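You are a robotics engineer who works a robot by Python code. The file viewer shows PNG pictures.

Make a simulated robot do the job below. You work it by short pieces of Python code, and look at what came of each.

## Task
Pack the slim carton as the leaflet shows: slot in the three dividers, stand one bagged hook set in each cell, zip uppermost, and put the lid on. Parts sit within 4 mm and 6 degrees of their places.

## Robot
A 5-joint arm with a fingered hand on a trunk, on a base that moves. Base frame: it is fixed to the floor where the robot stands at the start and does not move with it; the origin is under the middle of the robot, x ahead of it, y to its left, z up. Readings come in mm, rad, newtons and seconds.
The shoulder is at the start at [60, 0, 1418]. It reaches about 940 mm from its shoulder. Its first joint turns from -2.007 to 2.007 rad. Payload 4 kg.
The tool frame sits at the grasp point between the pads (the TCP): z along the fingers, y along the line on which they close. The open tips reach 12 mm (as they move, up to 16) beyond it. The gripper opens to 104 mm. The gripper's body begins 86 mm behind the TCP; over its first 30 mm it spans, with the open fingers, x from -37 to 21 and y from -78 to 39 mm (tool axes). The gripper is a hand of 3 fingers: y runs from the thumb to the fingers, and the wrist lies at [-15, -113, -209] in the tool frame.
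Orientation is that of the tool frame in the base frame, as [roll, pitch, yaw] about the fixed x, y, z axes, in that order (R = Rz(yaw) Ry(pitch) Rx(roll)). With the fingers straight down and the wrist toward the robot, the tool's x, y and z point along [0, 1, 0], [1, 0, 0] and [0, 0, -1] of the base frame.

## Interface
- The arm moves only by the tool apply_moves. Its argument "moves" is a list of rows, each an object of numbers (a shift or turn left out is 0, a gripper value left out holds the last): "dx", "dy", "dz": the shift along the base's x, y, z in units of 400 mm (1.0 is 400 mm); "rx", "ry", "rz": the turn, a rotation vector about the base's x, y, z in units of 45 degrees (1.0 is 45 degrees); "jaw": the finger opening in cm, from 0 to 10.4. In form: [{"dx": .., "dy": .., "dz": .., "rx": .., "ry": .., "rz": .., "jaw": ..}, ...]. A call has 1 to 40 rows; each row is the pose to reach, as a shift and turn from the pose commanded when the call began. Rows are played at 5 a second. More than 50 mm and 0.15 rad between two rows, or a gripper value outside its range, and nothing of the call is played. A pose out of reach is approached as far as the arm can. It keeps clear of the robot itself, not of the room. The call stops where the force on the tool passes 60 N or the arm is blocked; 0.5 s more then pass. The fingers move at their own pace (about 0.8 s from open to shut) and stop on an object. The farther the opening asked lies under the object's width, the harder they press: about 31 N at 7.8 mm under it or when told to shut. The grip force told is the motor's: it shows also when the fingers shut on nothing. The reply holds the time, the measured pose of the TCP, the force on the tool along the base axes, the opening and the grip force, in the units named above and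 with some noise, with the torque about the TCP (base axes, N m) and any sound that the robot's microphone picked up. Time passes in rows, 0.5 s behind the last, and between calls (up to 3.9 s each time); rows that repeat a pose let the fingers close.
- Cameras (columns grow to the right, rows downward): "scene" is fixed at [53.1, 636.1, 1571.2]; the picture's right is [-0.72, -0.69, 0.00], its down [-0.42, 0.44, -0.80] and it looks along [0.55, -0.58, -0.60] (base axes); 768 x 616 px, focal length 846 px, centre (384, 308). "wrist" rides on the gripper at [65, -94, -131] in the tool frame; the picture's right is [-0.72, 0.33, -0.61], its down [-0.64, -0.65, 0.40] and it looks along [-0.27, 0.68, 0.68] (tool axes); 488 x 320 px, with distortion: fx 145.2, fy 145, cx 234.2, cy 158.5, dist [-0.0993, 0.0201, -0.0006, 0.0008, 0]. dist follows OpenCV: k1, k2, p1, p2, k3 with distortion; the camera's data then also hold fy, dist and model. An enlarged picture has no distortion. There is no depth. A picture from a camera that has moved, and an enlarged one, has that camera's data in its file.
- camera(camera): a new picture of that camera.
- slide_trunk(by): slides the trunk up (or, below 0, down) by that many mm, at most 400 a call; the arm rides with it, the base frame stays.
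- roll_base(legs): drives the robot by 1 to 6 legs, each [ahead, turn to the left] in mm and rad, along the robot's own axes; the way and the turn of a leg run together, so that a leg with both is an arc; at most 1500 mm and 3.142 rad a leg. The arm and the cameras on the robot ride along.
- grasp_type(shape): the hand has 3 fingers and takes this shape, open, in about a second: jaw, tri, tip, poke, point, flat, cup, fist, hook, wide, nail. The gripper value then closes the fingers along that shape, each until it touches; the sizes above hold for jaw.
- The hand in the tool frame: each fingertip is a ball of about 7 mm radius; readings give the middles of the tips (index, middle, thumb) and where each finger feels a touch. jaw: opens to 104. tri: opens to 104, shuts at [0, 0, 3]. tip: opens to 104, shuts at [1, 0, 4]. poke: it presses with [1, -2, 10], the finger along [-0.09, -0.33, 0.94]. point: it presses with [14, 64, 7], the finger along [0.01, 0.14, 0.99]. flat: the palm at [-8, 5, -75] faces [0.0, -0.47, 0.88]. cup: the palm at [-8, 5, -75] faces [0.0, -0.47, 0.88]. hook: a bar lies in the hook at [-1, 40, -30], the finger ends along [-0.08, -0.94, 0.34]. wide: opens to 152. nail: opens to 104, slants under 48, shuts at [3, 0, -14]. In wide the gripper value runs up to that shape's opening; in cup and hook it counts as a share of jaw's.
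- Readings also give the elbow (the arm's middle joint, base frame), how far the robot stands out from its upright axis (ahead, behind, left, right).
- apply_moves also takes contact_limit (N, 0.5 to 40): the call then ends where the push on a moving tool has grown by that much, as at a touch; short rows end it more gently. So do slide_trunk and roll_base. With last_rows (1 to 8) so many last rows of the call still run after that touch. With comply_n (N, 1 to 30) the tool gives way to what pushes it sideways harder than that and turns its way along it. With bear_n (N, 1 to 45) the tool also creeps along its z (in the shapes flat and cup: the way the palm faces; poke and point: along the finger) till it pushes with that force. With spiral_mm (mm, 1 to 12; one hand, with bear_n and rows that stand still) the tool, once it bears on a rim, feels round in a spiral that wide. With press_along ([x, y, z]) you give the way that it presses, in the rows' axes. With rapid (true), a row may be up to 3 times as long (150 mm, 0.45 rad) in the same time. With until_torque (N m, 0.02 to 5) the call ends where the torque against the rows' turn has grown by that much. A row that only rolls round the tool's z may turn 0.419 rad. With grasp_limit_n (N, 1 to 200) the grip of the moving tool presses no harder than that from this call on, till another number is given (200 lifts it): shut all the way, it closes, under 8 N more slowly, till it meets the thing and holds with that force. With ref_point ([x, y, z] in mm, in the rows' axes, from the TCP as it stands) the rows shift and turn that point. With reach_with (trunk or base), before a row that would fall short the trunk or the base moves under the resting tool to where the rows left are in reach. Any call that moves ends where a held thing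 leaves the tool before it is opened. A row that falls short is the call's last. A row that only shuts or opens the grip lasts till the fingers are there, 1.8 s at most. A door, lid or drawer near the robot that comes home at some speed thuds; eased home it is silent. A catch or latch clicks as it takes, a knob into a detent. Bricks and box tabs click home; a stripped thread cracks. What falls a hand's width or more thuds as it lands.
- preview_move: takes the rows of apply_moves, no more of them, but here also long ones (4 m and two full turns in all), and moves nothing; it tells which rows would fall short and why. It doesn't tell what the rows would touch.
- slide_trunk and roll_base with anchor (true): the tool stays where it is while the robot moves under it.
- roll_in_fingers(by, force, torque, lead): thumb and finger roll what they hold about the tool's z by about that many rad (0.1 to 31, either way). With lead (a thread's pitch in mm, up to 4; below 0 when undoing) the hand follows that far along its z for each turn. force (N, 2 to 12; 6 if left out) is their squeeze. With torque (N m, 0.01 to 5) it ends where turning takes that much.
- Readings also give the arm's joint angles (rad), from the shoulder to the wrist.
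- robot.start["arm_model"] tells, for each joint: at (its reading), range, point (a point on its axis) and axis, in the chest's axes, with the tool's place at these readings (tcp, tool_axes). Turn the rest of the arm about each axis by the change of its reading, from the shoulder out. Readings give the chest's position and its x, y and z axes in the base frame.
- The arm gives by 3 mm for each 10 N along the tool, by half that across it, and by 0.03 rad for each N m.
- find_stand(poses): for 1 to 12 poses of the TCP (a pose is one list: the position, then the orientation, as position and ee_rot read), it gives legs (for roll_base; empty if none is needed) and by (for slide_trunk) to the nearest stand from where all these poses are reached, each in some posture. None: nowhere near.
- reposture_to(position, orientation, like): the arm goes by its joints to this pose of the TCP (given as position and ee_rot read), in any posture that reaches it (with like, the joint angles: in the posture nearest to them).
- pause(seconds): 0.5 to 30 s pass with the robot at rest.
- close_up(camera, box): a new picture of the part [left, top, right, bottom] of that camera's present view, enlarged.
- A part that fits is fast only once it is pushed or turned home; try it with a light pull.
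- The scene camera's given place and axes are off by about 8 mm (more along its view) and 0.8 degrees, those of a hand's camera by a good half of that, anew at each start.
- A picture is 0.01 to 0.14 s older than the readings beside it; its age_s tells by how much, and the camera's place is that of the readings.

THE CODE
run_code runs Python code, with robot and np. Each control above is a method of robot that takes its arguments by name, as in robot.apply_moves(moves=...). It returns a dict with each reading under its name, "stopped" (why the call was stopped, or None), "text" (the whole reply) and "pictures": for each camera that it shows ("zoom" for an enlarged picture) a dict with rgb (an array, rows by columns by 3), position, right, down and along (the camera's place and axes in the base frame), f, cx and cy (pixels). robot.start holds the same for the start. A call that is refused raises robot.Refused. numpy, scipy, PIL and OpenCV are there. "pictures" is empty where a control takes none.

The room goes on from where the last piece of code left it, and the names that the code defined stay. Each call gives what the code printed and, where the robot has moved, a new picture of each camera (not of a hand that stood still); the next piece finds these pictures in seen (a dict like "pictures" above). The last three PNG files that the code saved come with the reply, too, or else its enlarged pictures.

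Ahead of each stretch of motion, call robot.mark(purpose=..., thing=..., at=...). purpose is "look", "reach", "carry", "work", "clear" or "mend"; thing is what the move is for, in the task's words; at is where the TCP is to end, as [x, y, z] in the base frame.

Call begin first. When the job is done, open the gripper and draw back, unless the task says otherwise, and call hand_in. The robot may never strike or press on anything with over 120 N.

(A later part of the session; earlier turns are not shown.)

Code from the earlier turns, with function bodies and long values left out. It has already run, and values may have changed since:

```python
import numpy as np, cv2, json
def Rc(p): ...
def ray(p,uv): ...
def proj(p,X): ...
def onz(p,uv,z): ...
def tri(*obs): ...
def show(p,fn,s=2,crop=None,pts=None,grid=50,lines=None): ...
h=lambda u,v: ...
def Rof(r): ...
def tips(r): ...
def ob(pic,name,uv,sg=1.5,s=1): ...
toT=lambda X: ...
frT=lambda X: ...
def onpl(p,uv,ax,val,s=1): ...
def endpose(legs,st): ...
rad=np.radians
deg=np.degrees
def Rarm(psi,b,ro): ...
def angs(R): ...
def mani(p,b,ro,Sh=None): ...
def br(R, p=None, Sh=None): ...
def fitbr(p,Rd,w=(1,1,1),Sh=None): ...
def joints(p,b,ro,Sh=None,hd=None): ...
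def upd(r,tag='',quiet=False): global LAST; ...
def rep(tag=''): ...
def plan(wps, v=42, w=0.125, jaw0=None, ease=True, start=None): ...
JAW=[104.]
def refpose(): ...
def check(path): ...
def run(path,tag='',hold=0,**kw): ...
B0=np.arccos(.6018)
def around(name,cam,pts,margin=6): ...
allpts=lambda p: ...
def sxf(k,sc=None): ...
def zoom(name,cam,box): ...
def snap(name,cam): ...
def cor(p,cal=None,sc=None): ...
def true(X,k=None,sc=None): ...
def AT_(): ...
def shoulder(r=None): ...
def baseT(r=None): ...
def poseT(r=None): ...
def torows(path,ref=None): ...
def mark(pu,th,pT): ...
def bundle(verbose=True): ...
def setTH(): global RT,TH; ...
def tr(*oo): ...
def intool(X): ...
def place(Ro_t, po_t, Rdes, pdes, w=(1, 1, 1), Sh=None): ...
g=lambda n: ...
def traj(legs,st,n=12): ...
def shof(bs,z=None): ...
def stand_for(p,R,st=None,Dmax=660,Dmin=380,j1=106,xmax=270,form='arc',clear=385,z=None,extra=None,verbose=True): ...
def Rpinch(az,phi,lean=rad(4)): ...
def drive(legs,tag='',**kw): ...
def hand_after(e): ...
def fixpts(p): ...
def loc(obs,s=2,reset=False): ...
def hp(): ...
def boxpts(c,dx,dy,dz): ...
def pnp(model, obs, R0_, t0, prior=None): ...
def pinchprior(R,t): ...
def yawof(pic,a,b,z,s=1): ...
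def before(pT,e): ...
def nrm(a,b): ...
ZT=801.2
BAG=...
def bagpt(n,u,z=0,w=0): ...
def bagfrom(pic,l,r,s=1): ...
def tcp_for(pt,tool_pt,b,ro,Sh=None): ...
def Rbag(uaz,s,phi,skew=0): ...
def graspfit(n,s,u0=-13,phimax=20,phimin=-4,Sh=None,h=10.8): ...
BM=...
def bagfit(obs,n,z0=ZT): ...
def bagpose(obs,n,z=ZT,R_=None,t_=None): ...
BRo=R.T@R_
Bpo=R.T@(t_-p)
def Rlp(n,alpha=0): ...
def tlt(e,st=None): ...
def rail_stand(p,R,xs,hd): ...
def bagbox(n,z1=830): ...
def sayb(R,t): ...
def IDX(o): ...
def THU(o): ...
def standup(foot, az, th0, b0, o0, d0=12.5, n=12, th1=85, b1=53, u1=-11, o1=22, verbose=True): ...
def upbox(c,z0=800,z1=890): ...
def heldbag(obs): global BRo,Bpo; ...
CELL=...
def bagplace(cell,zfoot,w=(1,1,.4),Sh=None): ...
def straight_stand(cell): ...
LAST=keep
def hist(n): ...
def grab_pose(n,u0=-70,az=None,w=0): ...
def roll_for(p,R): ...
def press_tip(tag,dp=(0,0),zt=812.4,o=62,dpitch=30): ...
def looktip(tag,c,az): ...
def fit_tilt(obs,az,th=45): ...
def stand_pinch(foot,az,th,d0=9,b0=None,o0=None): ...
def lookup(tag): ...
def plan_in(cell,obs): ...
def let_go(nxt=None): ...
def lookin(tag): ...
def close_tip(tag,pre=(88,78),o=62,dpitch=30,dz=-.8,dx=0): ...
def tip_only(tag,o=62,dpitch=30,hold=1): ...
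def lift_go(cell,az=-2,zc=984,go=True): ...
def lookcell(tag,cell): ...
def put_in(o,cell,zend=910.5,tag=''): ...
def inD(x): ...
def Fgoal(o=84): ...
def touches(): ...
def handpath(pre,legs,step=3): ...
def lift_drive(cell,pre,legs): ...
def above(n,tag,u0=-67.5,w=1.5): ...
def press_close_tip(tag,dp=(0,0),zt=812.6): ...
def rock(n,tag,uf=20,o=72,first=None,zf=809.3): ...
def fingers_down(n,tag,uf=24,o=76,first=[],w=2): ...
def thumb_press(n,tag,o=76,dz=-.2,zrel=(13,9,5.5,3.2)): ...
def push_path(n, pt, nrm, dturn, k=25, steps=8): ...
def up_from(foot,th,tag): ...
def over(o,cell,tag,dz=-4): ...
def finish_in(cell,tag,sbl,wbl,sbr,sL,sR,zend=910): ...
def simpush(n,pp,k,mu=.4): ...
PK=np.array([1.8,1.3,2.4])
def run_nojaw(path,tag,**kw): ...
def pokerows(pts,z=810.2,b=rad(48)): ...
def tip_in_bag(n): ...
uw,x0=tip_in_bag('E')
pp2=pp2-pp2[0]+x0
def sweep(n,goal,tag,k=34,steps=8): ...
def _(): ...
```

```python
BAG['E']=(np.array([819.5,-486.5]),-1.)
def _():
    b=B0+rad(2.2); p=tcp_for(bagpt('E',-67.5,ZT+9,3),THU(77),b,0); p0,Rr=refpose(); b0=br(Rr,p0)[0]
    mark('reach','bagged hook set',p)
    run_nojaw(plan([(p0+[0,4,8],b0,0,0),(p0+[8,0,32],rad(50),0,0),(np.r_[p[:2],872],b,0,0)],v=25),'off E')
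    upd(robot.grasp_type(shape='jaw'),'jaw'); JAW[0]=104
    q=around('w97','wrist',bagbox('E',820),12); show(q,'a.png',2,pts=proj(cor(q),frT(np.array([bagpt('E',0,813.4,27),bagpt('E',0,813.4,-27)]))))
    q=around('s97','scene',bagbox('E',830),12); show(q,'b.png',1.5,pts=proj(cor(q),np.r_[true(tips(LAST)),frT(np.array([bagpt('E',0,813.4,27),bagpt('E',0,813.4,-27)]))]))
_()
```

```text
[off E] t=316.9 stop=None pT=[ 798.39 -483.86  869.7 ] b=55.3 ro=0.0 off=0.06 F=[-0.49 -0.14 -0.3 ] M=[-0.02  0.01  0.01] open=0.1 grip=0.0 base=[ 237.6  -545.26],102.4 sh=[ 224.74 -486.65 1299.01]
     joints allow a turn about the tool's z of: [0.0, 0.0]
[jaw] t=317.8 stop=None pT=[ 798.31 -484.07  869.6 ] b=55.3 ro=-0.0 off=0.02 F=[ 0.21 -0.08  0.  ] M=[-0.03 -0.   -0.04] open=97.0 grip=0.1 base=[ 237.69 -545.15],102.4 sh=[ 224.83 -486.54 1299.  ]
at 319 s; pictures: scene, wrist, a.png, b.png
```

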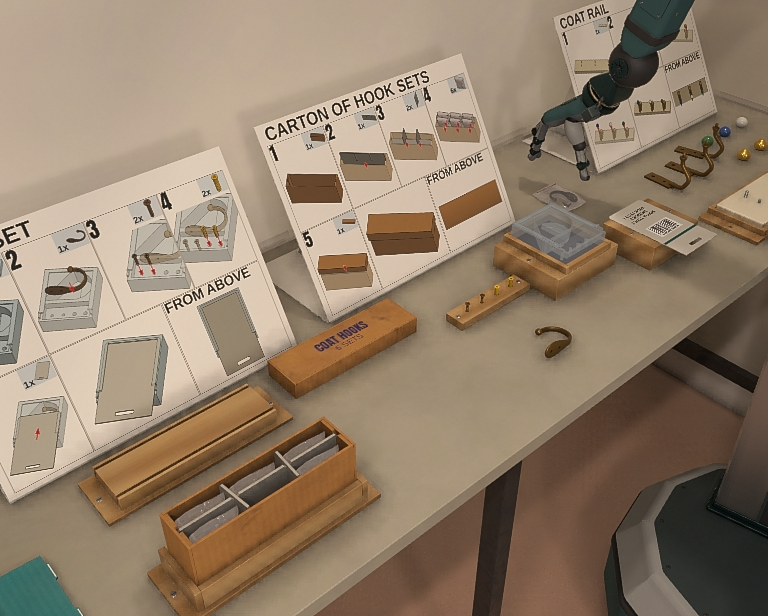

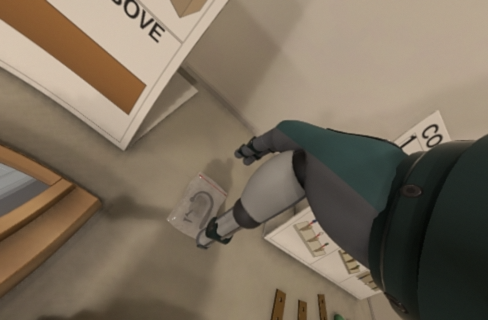

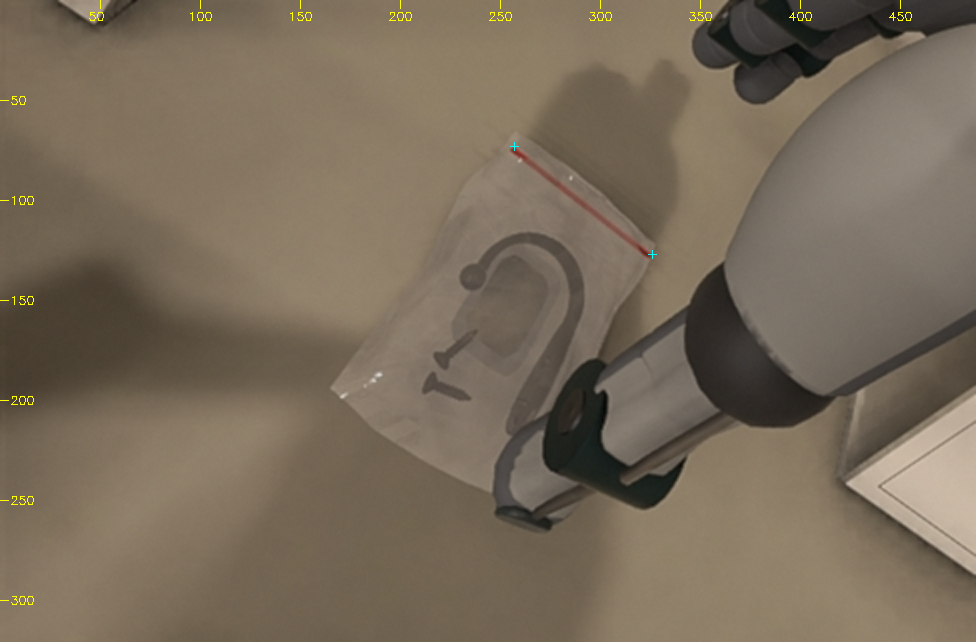

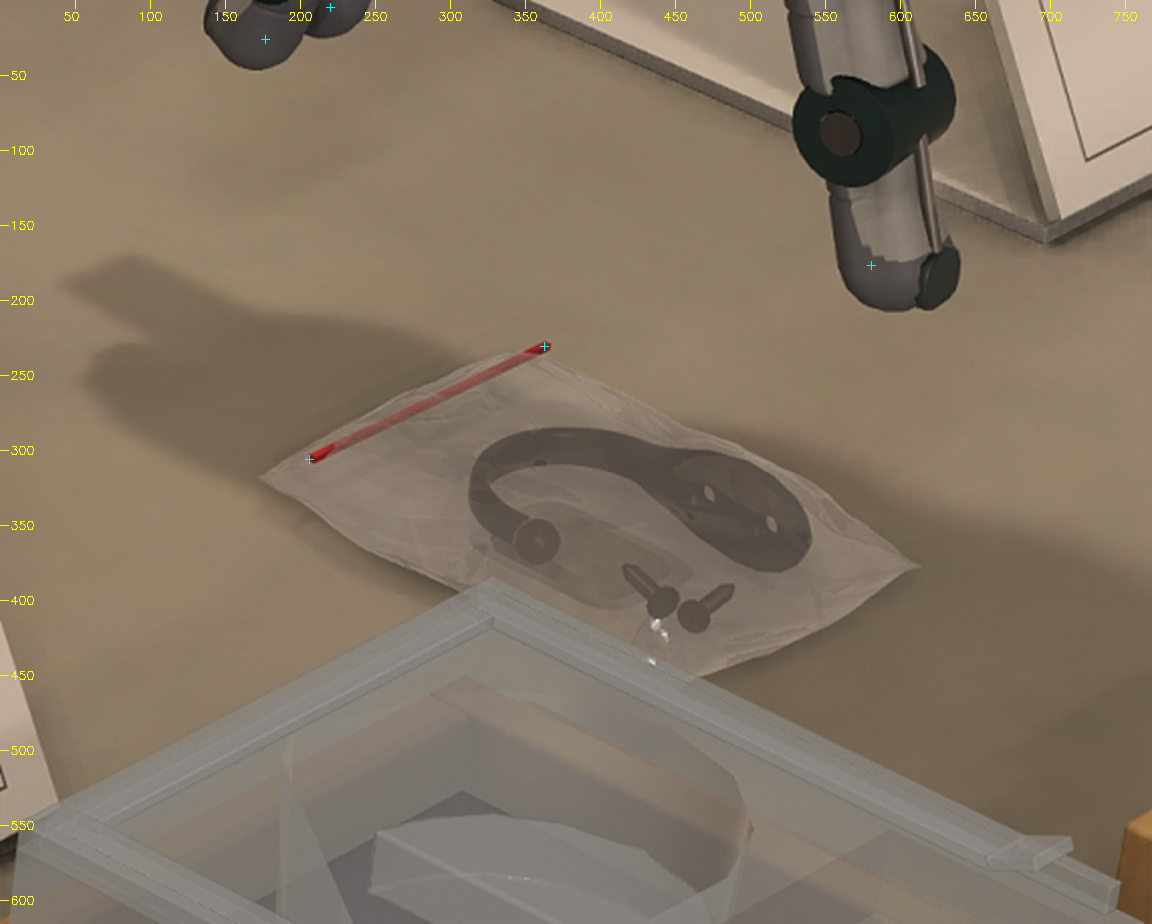

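```python
zb=bagfrom('w97',(512,150),(649,255),2); BAG['E']=((zb[0]+BAG['E'][0])/2,-1.)
above('E','98',w=3.3)
```

```text
zip (array([ 818.35, -486.65]), np.float64(-0.5562878761873878)) len 53.1
[ 798.06 -483.04  811.41] -1.155201632765264
rows 2 jmin [ 1.81  1.18  1.62 -0.32 -0.  ] jmax [ 1.81  1.24  1.66 -0.31  0.  ]
   preview: every row is in reach
fingertips at the last pose, as now bent (base frame): [[812.0, -549.0, 828.0], [811.0, -566.0, 827.0], [696.0, -543.0, 833.0]]
[above E] t=321.5 stop=None pT=[ 798.05 -483.39  833.2 ] b=55.3 ro=0.1 off=0.03 F=[-0.59 -0.15  0.  ] M=[-0.03  0.02 -0.01] open=77.3 grip=0.1 base=[ 237.6  -545.26],102.4 sh=[ 224.74 -486.65 1299.1 ]
     joints allow a turn about the tool's z of: [0.0, 0.0]
at 321 s; pictures: scene, wrist, a.png, b.png
```

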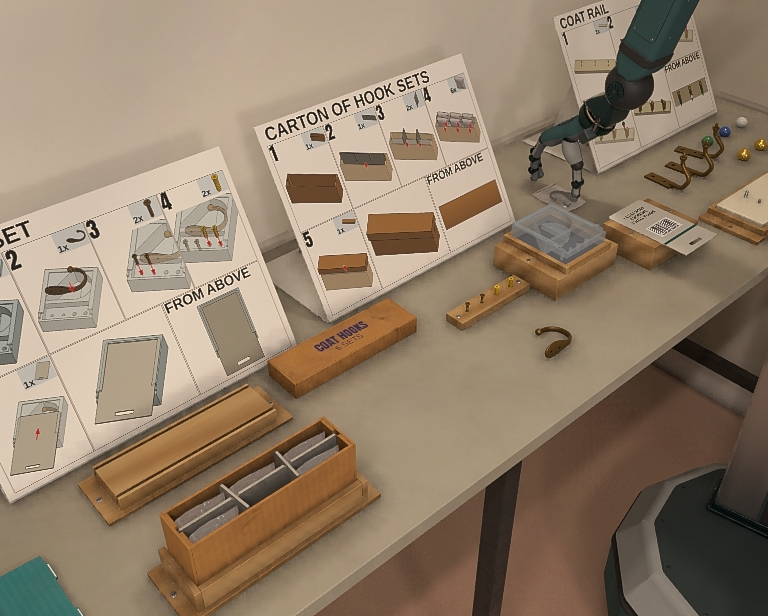

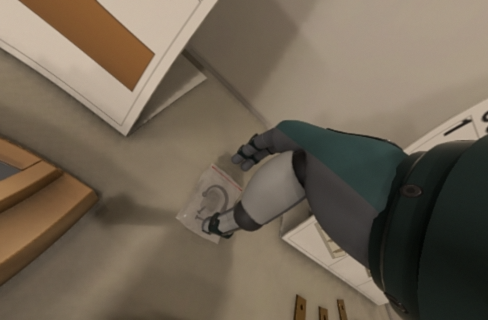

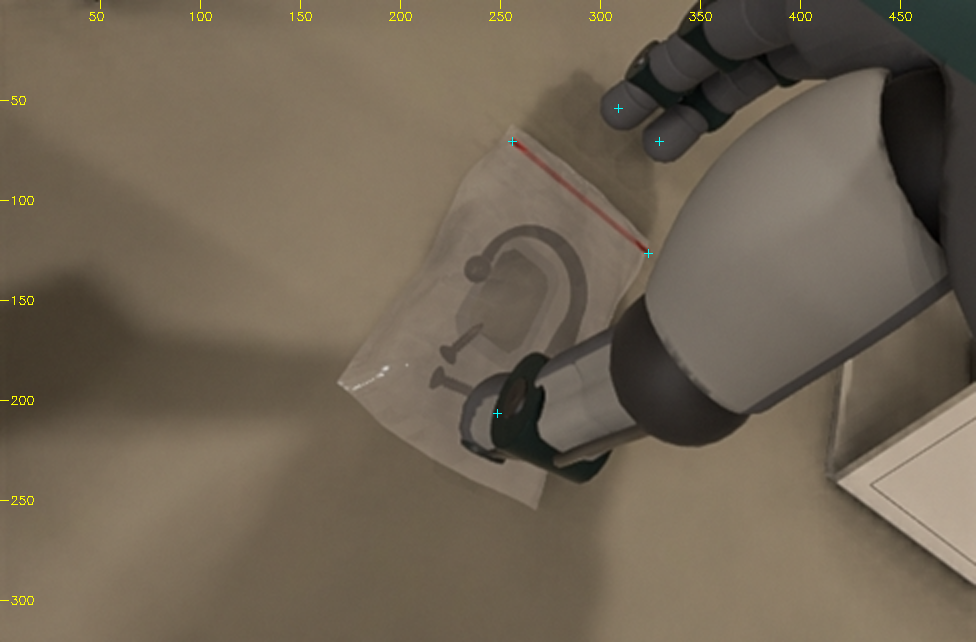

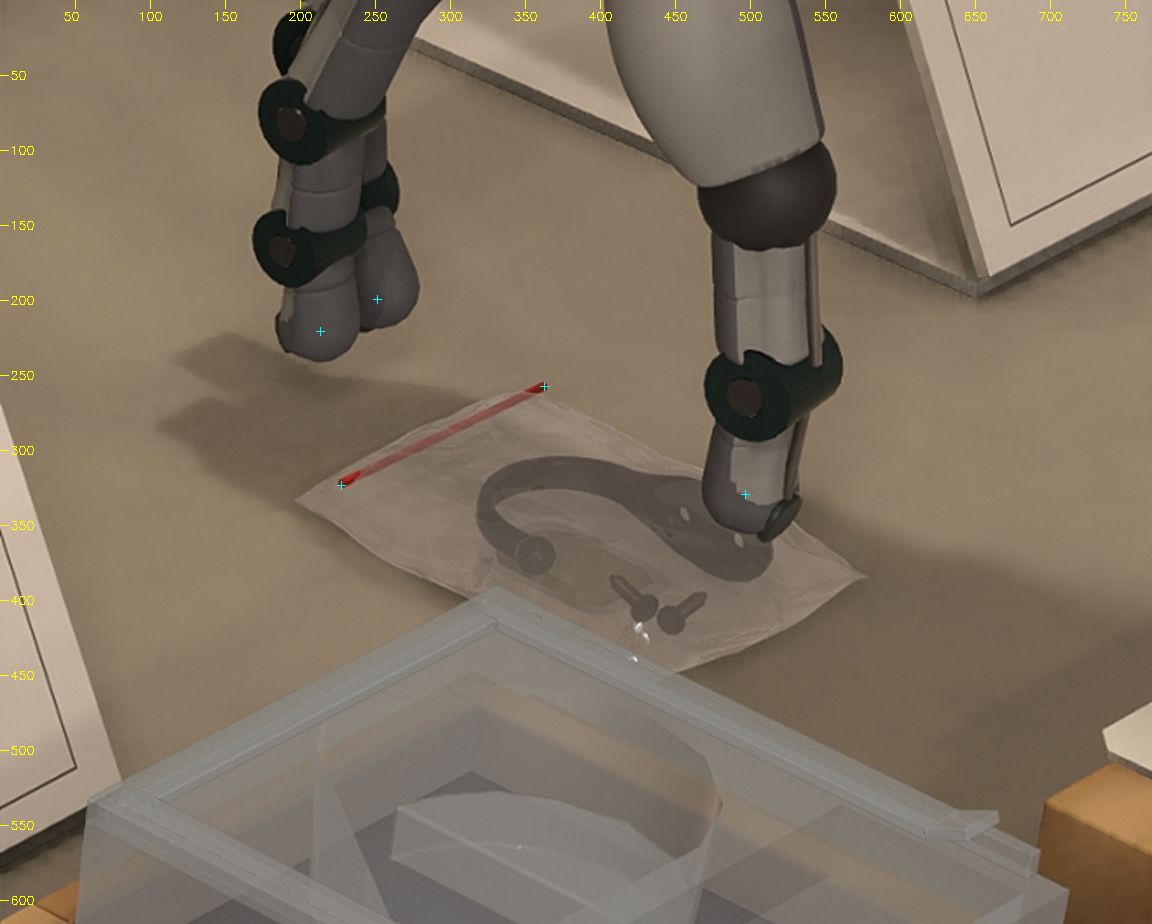

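```python
THC=press_close_tip('E',dp=(0,1),zt=810.5); looktip('99',THC,rad(-1))
```

```text
[press E] t=323.2 stop=stopped in row 5: the force on the tool changed by as much as was asked; the commanded pose now lies on the row's line, as far along as the tool got pT=[ 799.19 -482.69  813.2 ] b=55.2 ro=0.1 off=0.08 F=[0.44 0.74 1.4 ] M=[-0.03 -0.06  0.02] open=76.1 grip=0.1 base=[ 237.39 -545.17],102.4 sh=[ 224.53 -486.57 1299.  ]
     touch: [-, [-9.0, 47.2, 11.6], -] | joints allow a turn about the tool's z of: [0.0, 0.0] | stopped in row 5: the force on the tool changed by as much as was asked; the commanded pose now lies on the row's line, as far along as the tool got
[close E] t=324.7 stop=None pT=[ 798.67 -482.43  812.9 ] b=55.3 ro=0.2 off=0.02 F=[ 0.97 -0.82  2.6 ] M=[-0.06 -0.02  0.01] open=67.2 grip=3.5 base=[ 237.5  -545.27],102.4 sh=[ 224.64 -486.66 1299.11]
     mean force: [-0.02, 0.01, 1.67] | touch: [[7.2, 40.2, -6.1], [-8.8, 40.1, 9.8], [0.6, -37.2, 6.0]] | joints allow a turn about the tool's z of: [0.0, 0.0]
thumb [ 751.81 -481.72  812.25]
[tip E] t=326.8 stop=None pT=[ 791.57 -481.64  837.1 ] b=24.8 ro=-0.1 off=0.03 F=[-0.43 -0.84  0.3 ] M=[0.01 0.   0.02] open=61.0 grip=0.9 base=[ 237.59 -545.16],102.4 sh=[ 224.73 -486.55 1299.  ]
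     touch: [[6.5, 36.6, -11.5], -, [0.1, -32.0, 4.3]] | joints allow a turn about the tool's z of: [0.0, 0.0]
at 327 s; pictures: scene, wrist, a.png, b.png
```

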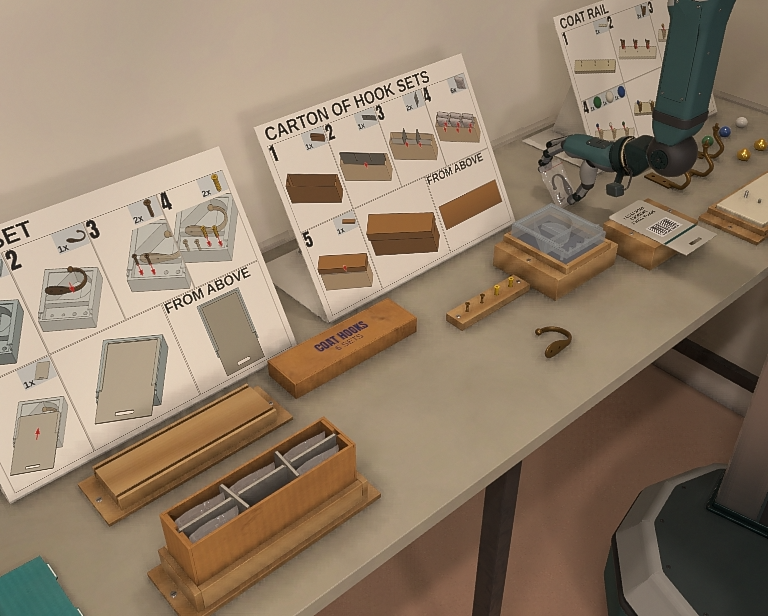

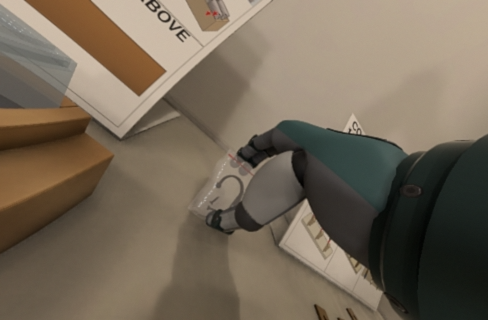

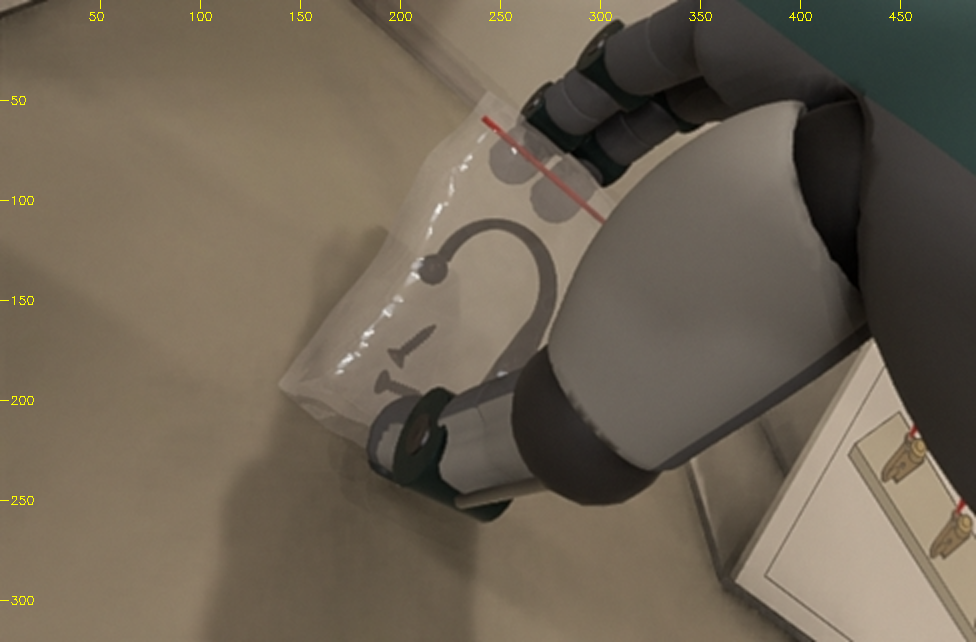

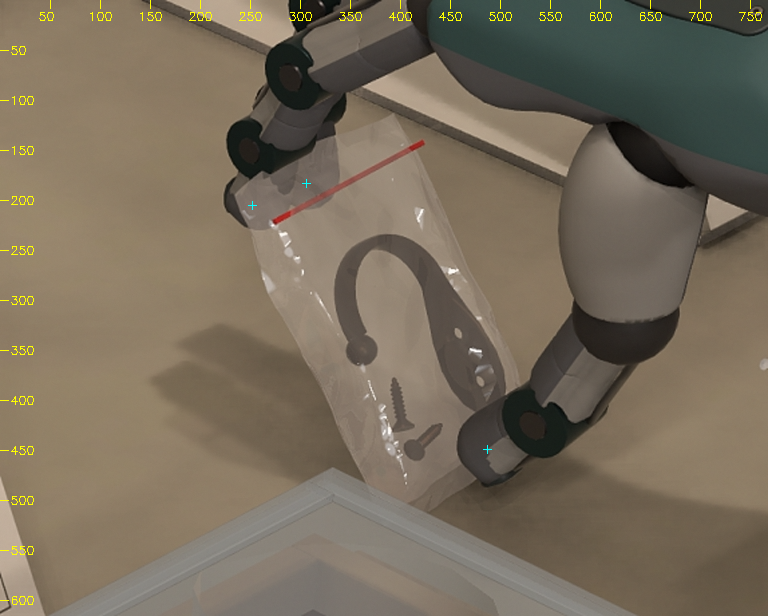

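```python
foot,th=fit_tilt({'w99':(2,dict(zl=(483,118),ball=(433,269),bl=(277,385),tl=(486,92))),'s99':(1,dict(zl=(273,222),zr=(424,142),ball=(362,350),tl=(235,192),tr=(393,115)))},rad(0))
up_from(foot,th,'100')
```

```text
pnp cost 30.9 t [ 816.78 -484.87  853.51] +- [0.32 0.28 0.25] rot [-1.51 -4.18  0.71] +- [0.4  0.78 0.5 ] [('ball', [0.6, 0.3]), ('tl', [1.7, -0.1]), ('zl', [-0.0, 0.6]), ('zr', [0.6, 0.1]), ('ball', [0.3, 0.6]), ('tl', [-1.8, 0.4]), ('tr', [-0.8, -0.3])]
tilt 49.2 az 0.7 side -1.5 foot [ 767.15 -486.84  801.27] tips [[5.5, 8.8, -9.3], [4.2, -8.7, -8.8], [-66.2, 5.5, 19.3]] arm az -1.0
[ 768.02 -482.87  802.5 ] -24.325319683160288
first step [-3.1  -1.5   4.46]
rows 14 jmin [ 1.81  1.11  1.81 -1.11  0.  ] jmax [ 1.81  1.35  1.88 -0.45  0.  ]
   preview: every row is in reach
fingertips at the last pose, as now bent (base frame): [[761.0, -544.0, 862.0], [759.0, -561.0, 862.0], [683.0, -542.0, 864.0]]
[stand up] t=330.0 stop=None pT=[ 765.88 -482.86  865.9 ] b=52.8 ro=-0.1 off=0.07 F=[0.13 0.81 0.3 ] M=[-0.01  0.01 -0.01] open=15.3 grip=6.0 base=[ 237.59 -545.16],102.4 sh=[ 224.73 -486.55 1299.1 ]
     touch: [[6.5, 7.8, 4.0], [-12.0, 8.0, 3.6], [0.0, -10.9, 4.0]] | joints allow a turn about the tool's z of: [0.0, 0.0]
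at 330 s; pictures: scene, wrist, a.png, b.png
```

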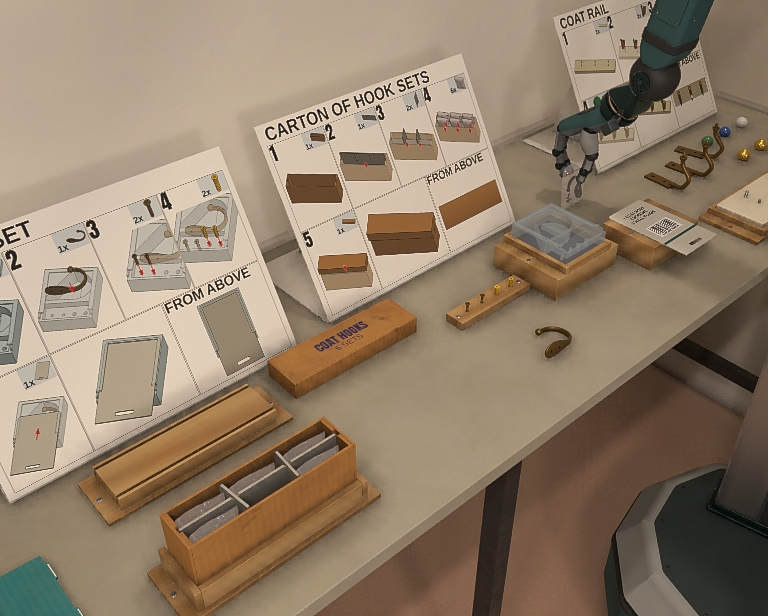

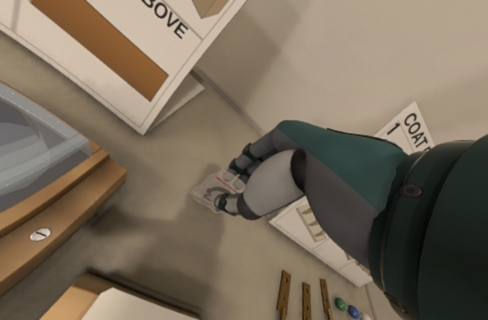

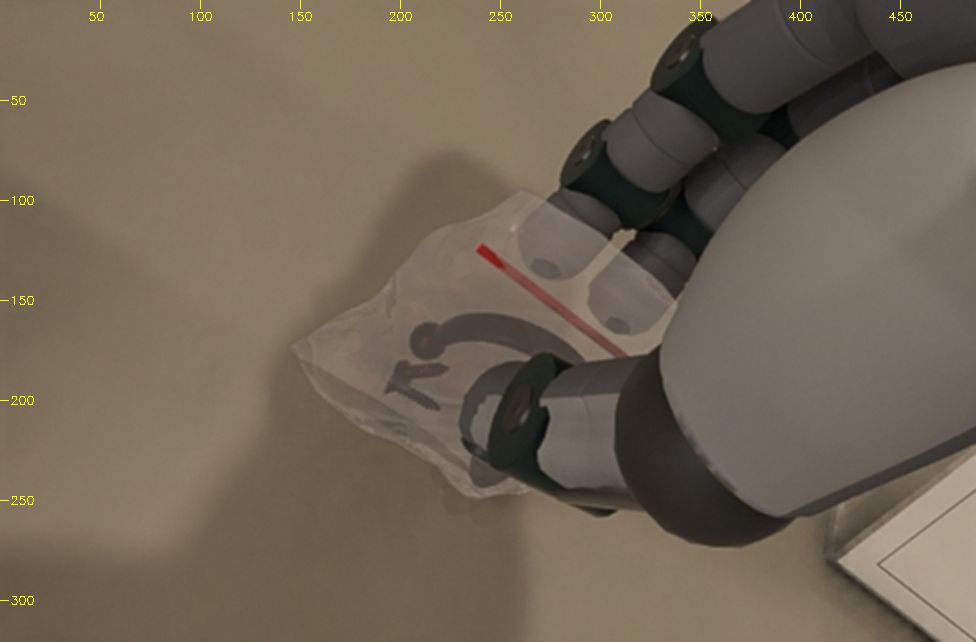

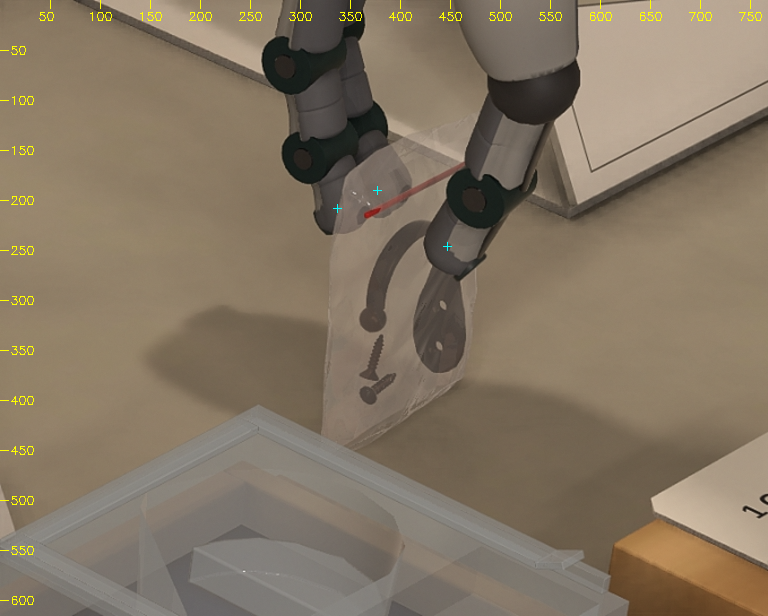

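```python
cell=('n','M')
def _():
    Rq=Rarm(rad(-1),rad(50),0); pq=np.r_[CELL[cell]+[-1,2],988]
    legs,en=stand_for(pq,Rq,form='2arc',Dmin=350,Dmax=420,clear=392,extra=lambda T:[.02-abs(T[2]-rad(90)),(8-abs(T[0]-25))/100])
    pre=before(pq,en); print('   ',pre,handpath(pre,legs),shof(en),joints(pq,rad(50),0,shof(en),en[2]),joints(pq-[0,0,78],rad(50),0,shof(en),en[2])); return legs,en,pre
optE=_()
```

```text
2arc legs [(np.float64(268.5), np.float64(11.2)), (np.float64(587.7), np.float64(-22.4))] end [ 30.24 280.37] 91.1 az -1.0 D 374 leg 392
    [ 696.54 -386.14  988.  ] [[697.0, -386.0], [672.0, -299.0], [644.0, -213.0], [611.0, -128.0], [575.0, -45.0], [544.0, 50.0], [524.0, 148.0], [513.0, 247.0], [511.0, 347.0]] [  29.04  340.36 1299.1 ] (array([ 1.61,  0.71,  2.23, -0.5 ,  0.  ]), np.float64(373.82272975912804)) (array([ 1.61,  0.95,  2.12, -0.64,  0.  ]), np.float64(403.3554064058916))
at 330 s; pictures: none, as the robot has not moved
```

```python
if lift_drive(cell,optE[2],optE[0]): lookcell('101',cell)
```

```text
rows 12 jmin [ 1.61  0.72  1.83 -0.53 -0.  ] jmax [ 1.81  1.11  2.24 -0.41  0.  ]
   preview: every row is in reach
fingertips at the last pose, as now bent (base frame): [[675.0, -437.0, 985.0], [677.0, -453.0, 985.0], [644.0, -445.0, 984.0]]
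[lift] t=332.9 stop=None pT=[ 695.   -386.42  989.1 ] b=49.3 ro=-0.1 off=0.05 F=[-0.07 -0.31  0.4 ] M=[-0.02  0.02  0.01] open=15.5 grip=9.8 base=[ 237.5  -545.27],102.4 sh=[ 224.64 -486.66 1299.  ]
     touch: [[6.3, 9.4, 2.8], [-11.2, 8.5, 3.1], [-0.9, -10.2, 3.6]] | joints allow a turn about the tool's z of: [0.0, 0.0]
[to cell] t=337.6 stop=None pT=[517.37 341.38 988.8 ] b=49.3 ro=-0.0 off=-0.11 F=[ 0.07  0.31 -0.9 ] M=[-0.04  0.01 -0.02] open=16.2 grip=10.1 base=[ 35.64 282.61],90.1 sh=[  35.56  342.61 1299.35]
     touch: [[4.4, 8.4, 3.9], [-11.7, 9.1, 3.3], [-0.1, -9.6, 2.5]]
at 338 s; pictures: scene, wrist, a.png, b.png, c.png
```

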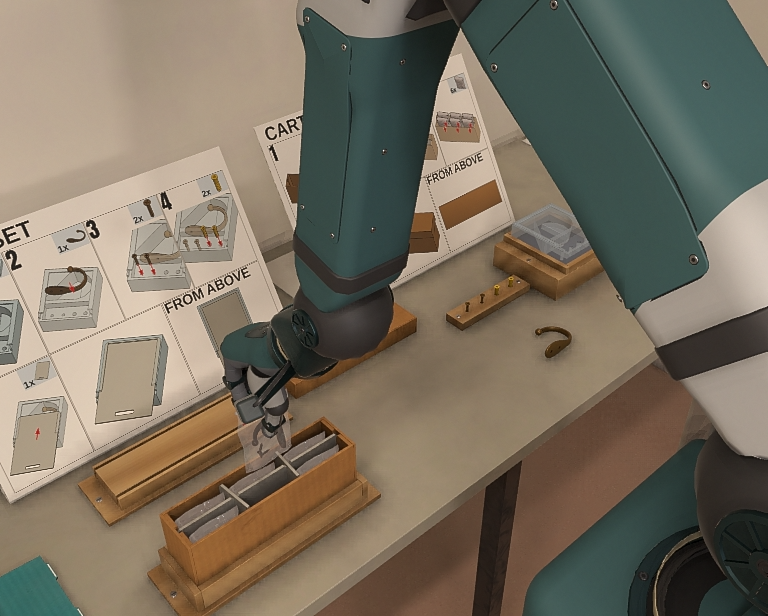

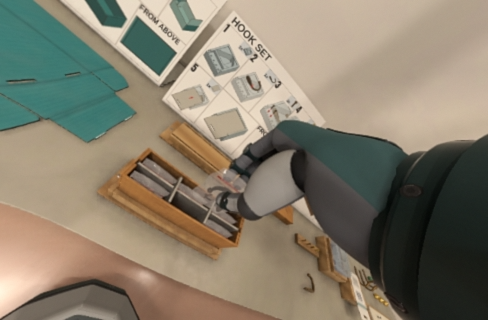

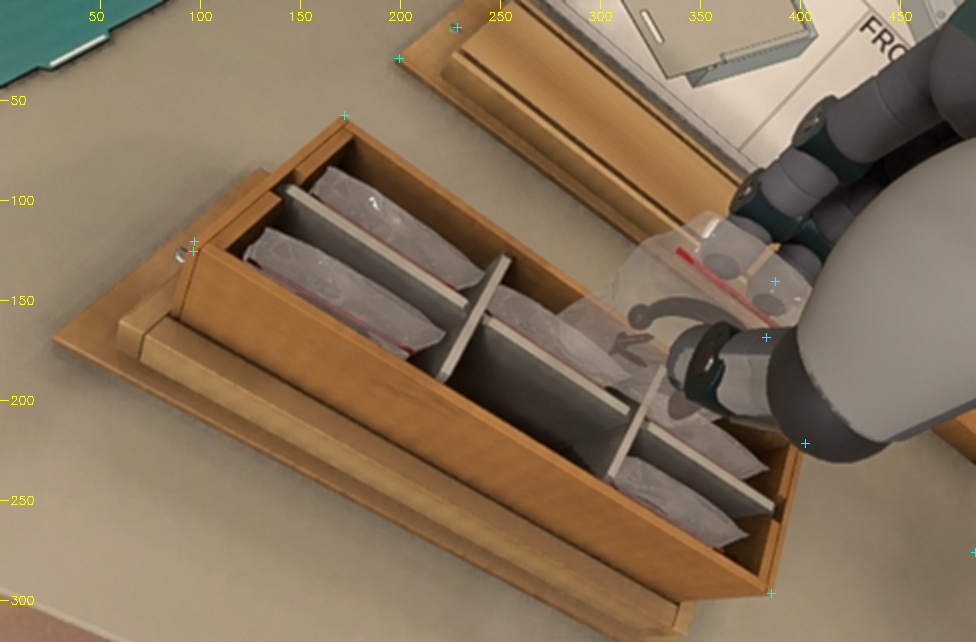

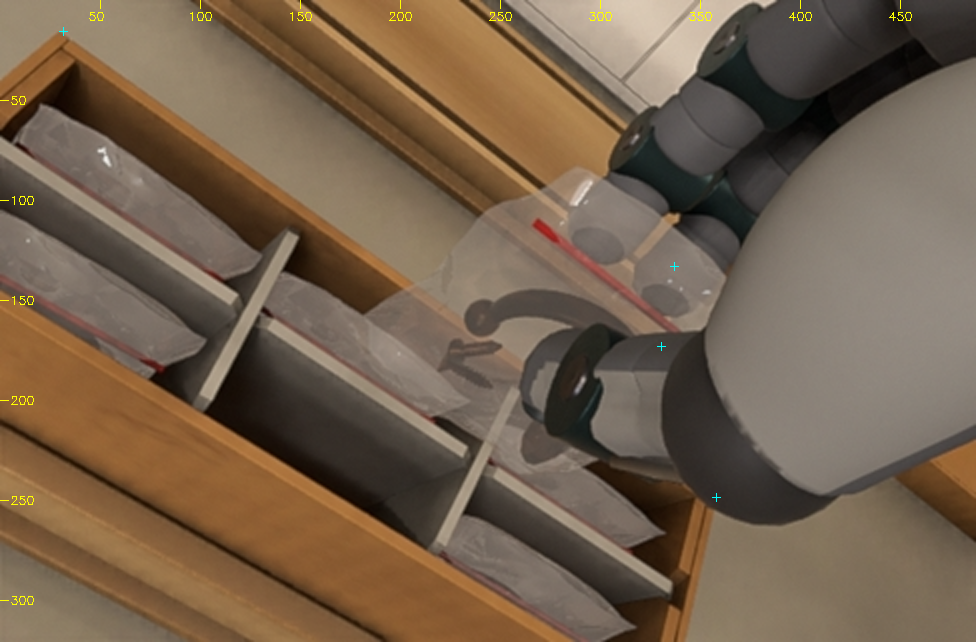

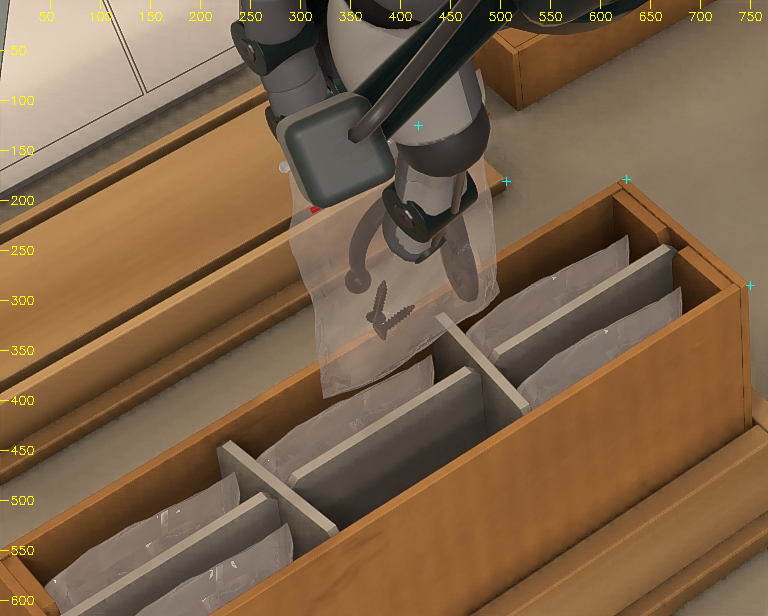

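```python
loc({'w101':dict(cFL=(343,119),cNL=(197,246),cNR=(770,594),rNL=(398,62),scrRL=(453,27)),'w101h':dict(cFL=(63,35))})
CELL[cell]=np.array([CELL[cell][0],343.6])
o=plan_in(cell,{'w101h':(2,dict(zl=(534,222),ball=(483,317),bl=(362,316),t1=(502,345),t2=(491,386),tl=(581,166))),'s101':(1,dict(zl=(311,211),ball=(357,282),bl=(323,398),t1=(384,281),t2=(415,306),br=(500,293)))})
over(o,cell,'102')
```

```text
loc cost 4.7 tcp moved by [0.19 1.35 0.  ] dyaw -0.26 +- 0.19 [('cFL', [0.4, -0.2]), ('cNL', [-0.7, -0.0]), ('cNR', [0.6, -0.2]), ('rNL', [-0.5, -1.6]), ('scrRL', [1.5, 0.7]), ('cFL', [-0.1, 0.3])]
pnp cost 44.7 t [528.38 334.64 992.34] +- [1.09 0.59 1.38] rot [-1.18  0.99 -1.72] +- [0.25 0.34 0.51] [('ball', [0.6, -0.3]), ('bl', [-1.5, 0.1]), ('t2', [0.7, -0.2]), ('tl', [1.6, -1.0]), ('zl', [0.1, 1.3]), ('ball', [0.4, 0.4]), ('bl', [-1.0, -0.4]), ('t1', [0.3, 1.1]), ('t2', [0.0, 0.9]), ('br', [0.3, -0.6])]
  tips in bag axes [[-6.6, 13.3, -1.9], [-6.7, -3.1, -3.8], [-7.3, 7.8, 27.1]]
zmid 12.1 foot now [516.06 333.5  919.56] cell [512.37 343.6 ] -> tcp [512.66 351.84 972.39] b 48.3 ro 1.2 err [-0.34  0.   -1.72] now [517.56 342.73 988.8 ]
[over] t=339.2 stop=None pT=[511.52 350.26 969.6 ] b=48.6 ro=1.3 off=-0.03 F=[ 0.61 -0.15 -0.6 ] M=[-0.03  0.04 -0.01] open=16.2 grip=9.7 base=[ 36.09 285.97],89.8 sh=[  36.31  345.96 1298.8 ]
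     touch: [[5.7, 8.3, 3.6], [-10.2, 9.0, 2.4], [0.2, -9.8, 3.7]] | joints allow a turn about the tool's z of: [0.0, 0.0]
at 339 s; pictures: scene, wrist, b.png, a.png
```

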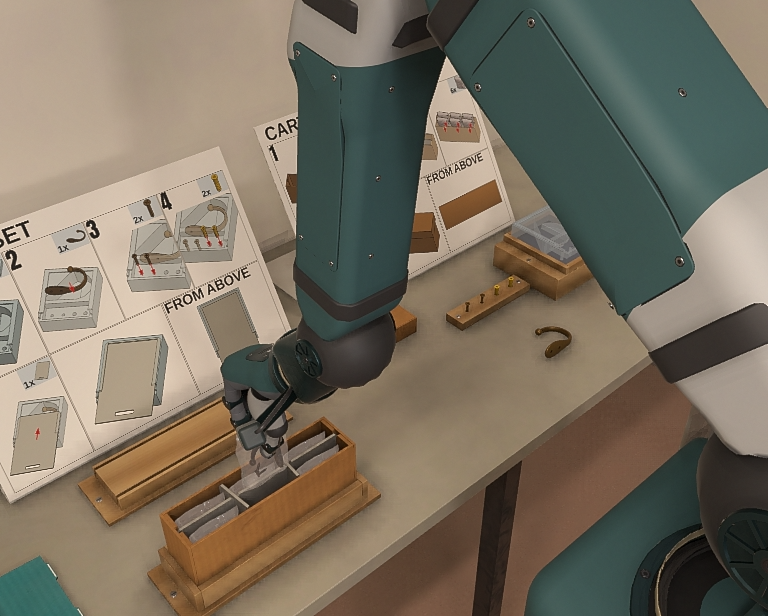

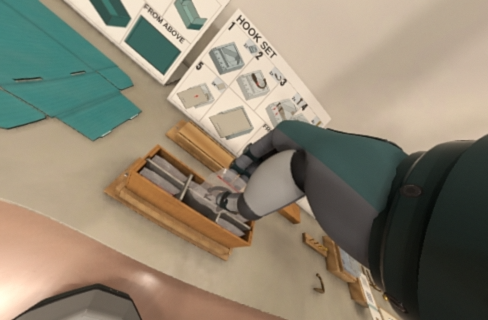

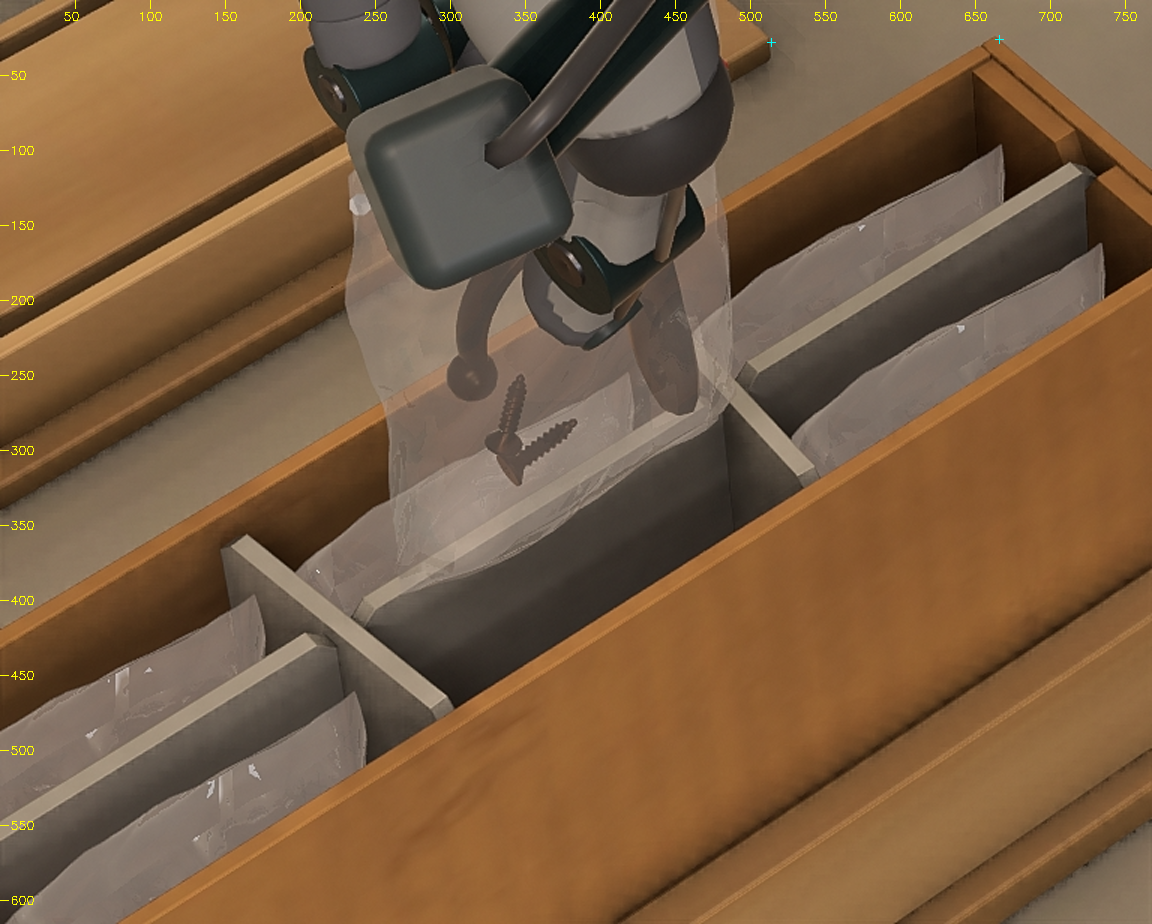

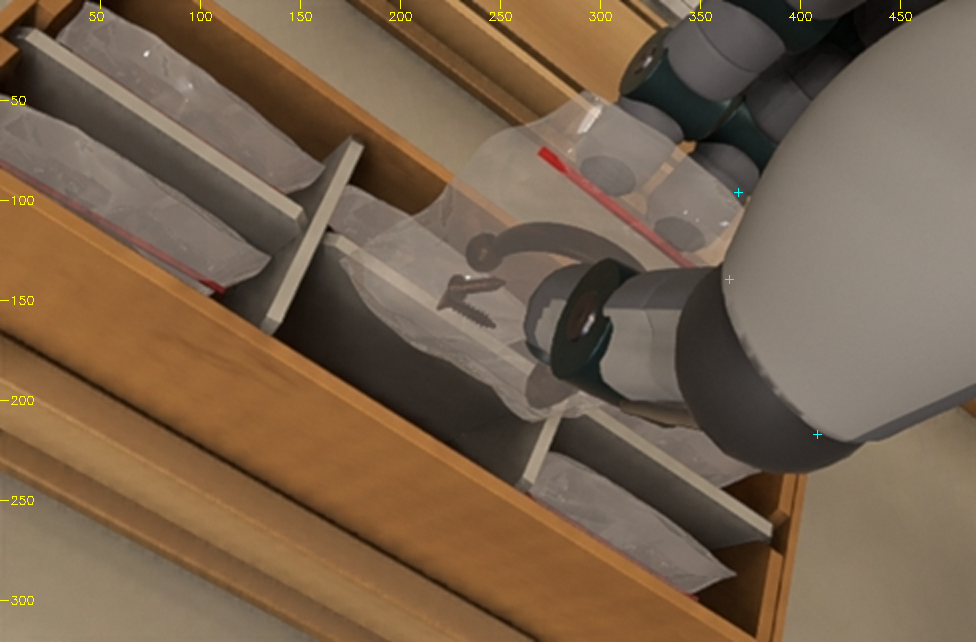

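```python
finish_in(cell,'102',(398,594),(339,258),(733,402),(380,642),(798,481),zend=911.5)
```

```text
(array([513.63, 375.1 , 909.46]), [0.2, 0.2]) bl [513.46 374.95 909.46] br [511.6  319.13 908.96] dividers [519.22 375.83 895.  ] [504.1  314.29 895.  ] dx 6.4 dy -2.0
at 339 s; pictures: b.png
```

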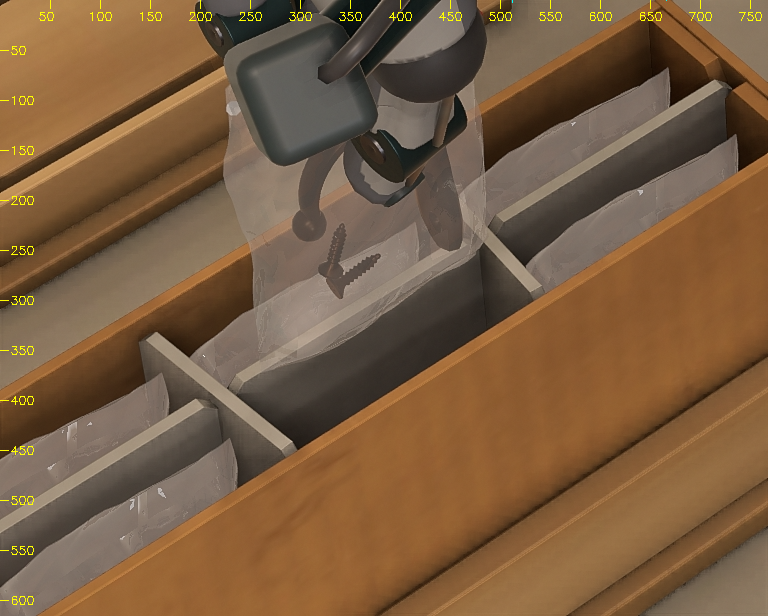

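```python
def _():
    p,R=refpose(); Rb=R@BRo; tb=p+R@Bpo; X=np.array([Rb@np.array(BM[k])+tb for k in ('bl','br')]); print(X)
    box=frT(np.array([X[0]+[dx,dy,dz] for dx in (-14,14) for dy in (-14,14) for dz in (-8,8)]))
    q=around('w103','wrist',box,2); show(q,'a.png',2,pts=proj(cor(q),frT(X[:1])))
    q=around('s103','scene',box,30); show(q,'b.png',1.5,pts=proj(cor(q),frT(X)))
_()
```

```text
[[519.53 371.64 901.27]
 [517.52 313.26 901.08]]
at 339 s; pictures: a.png, b.png
```

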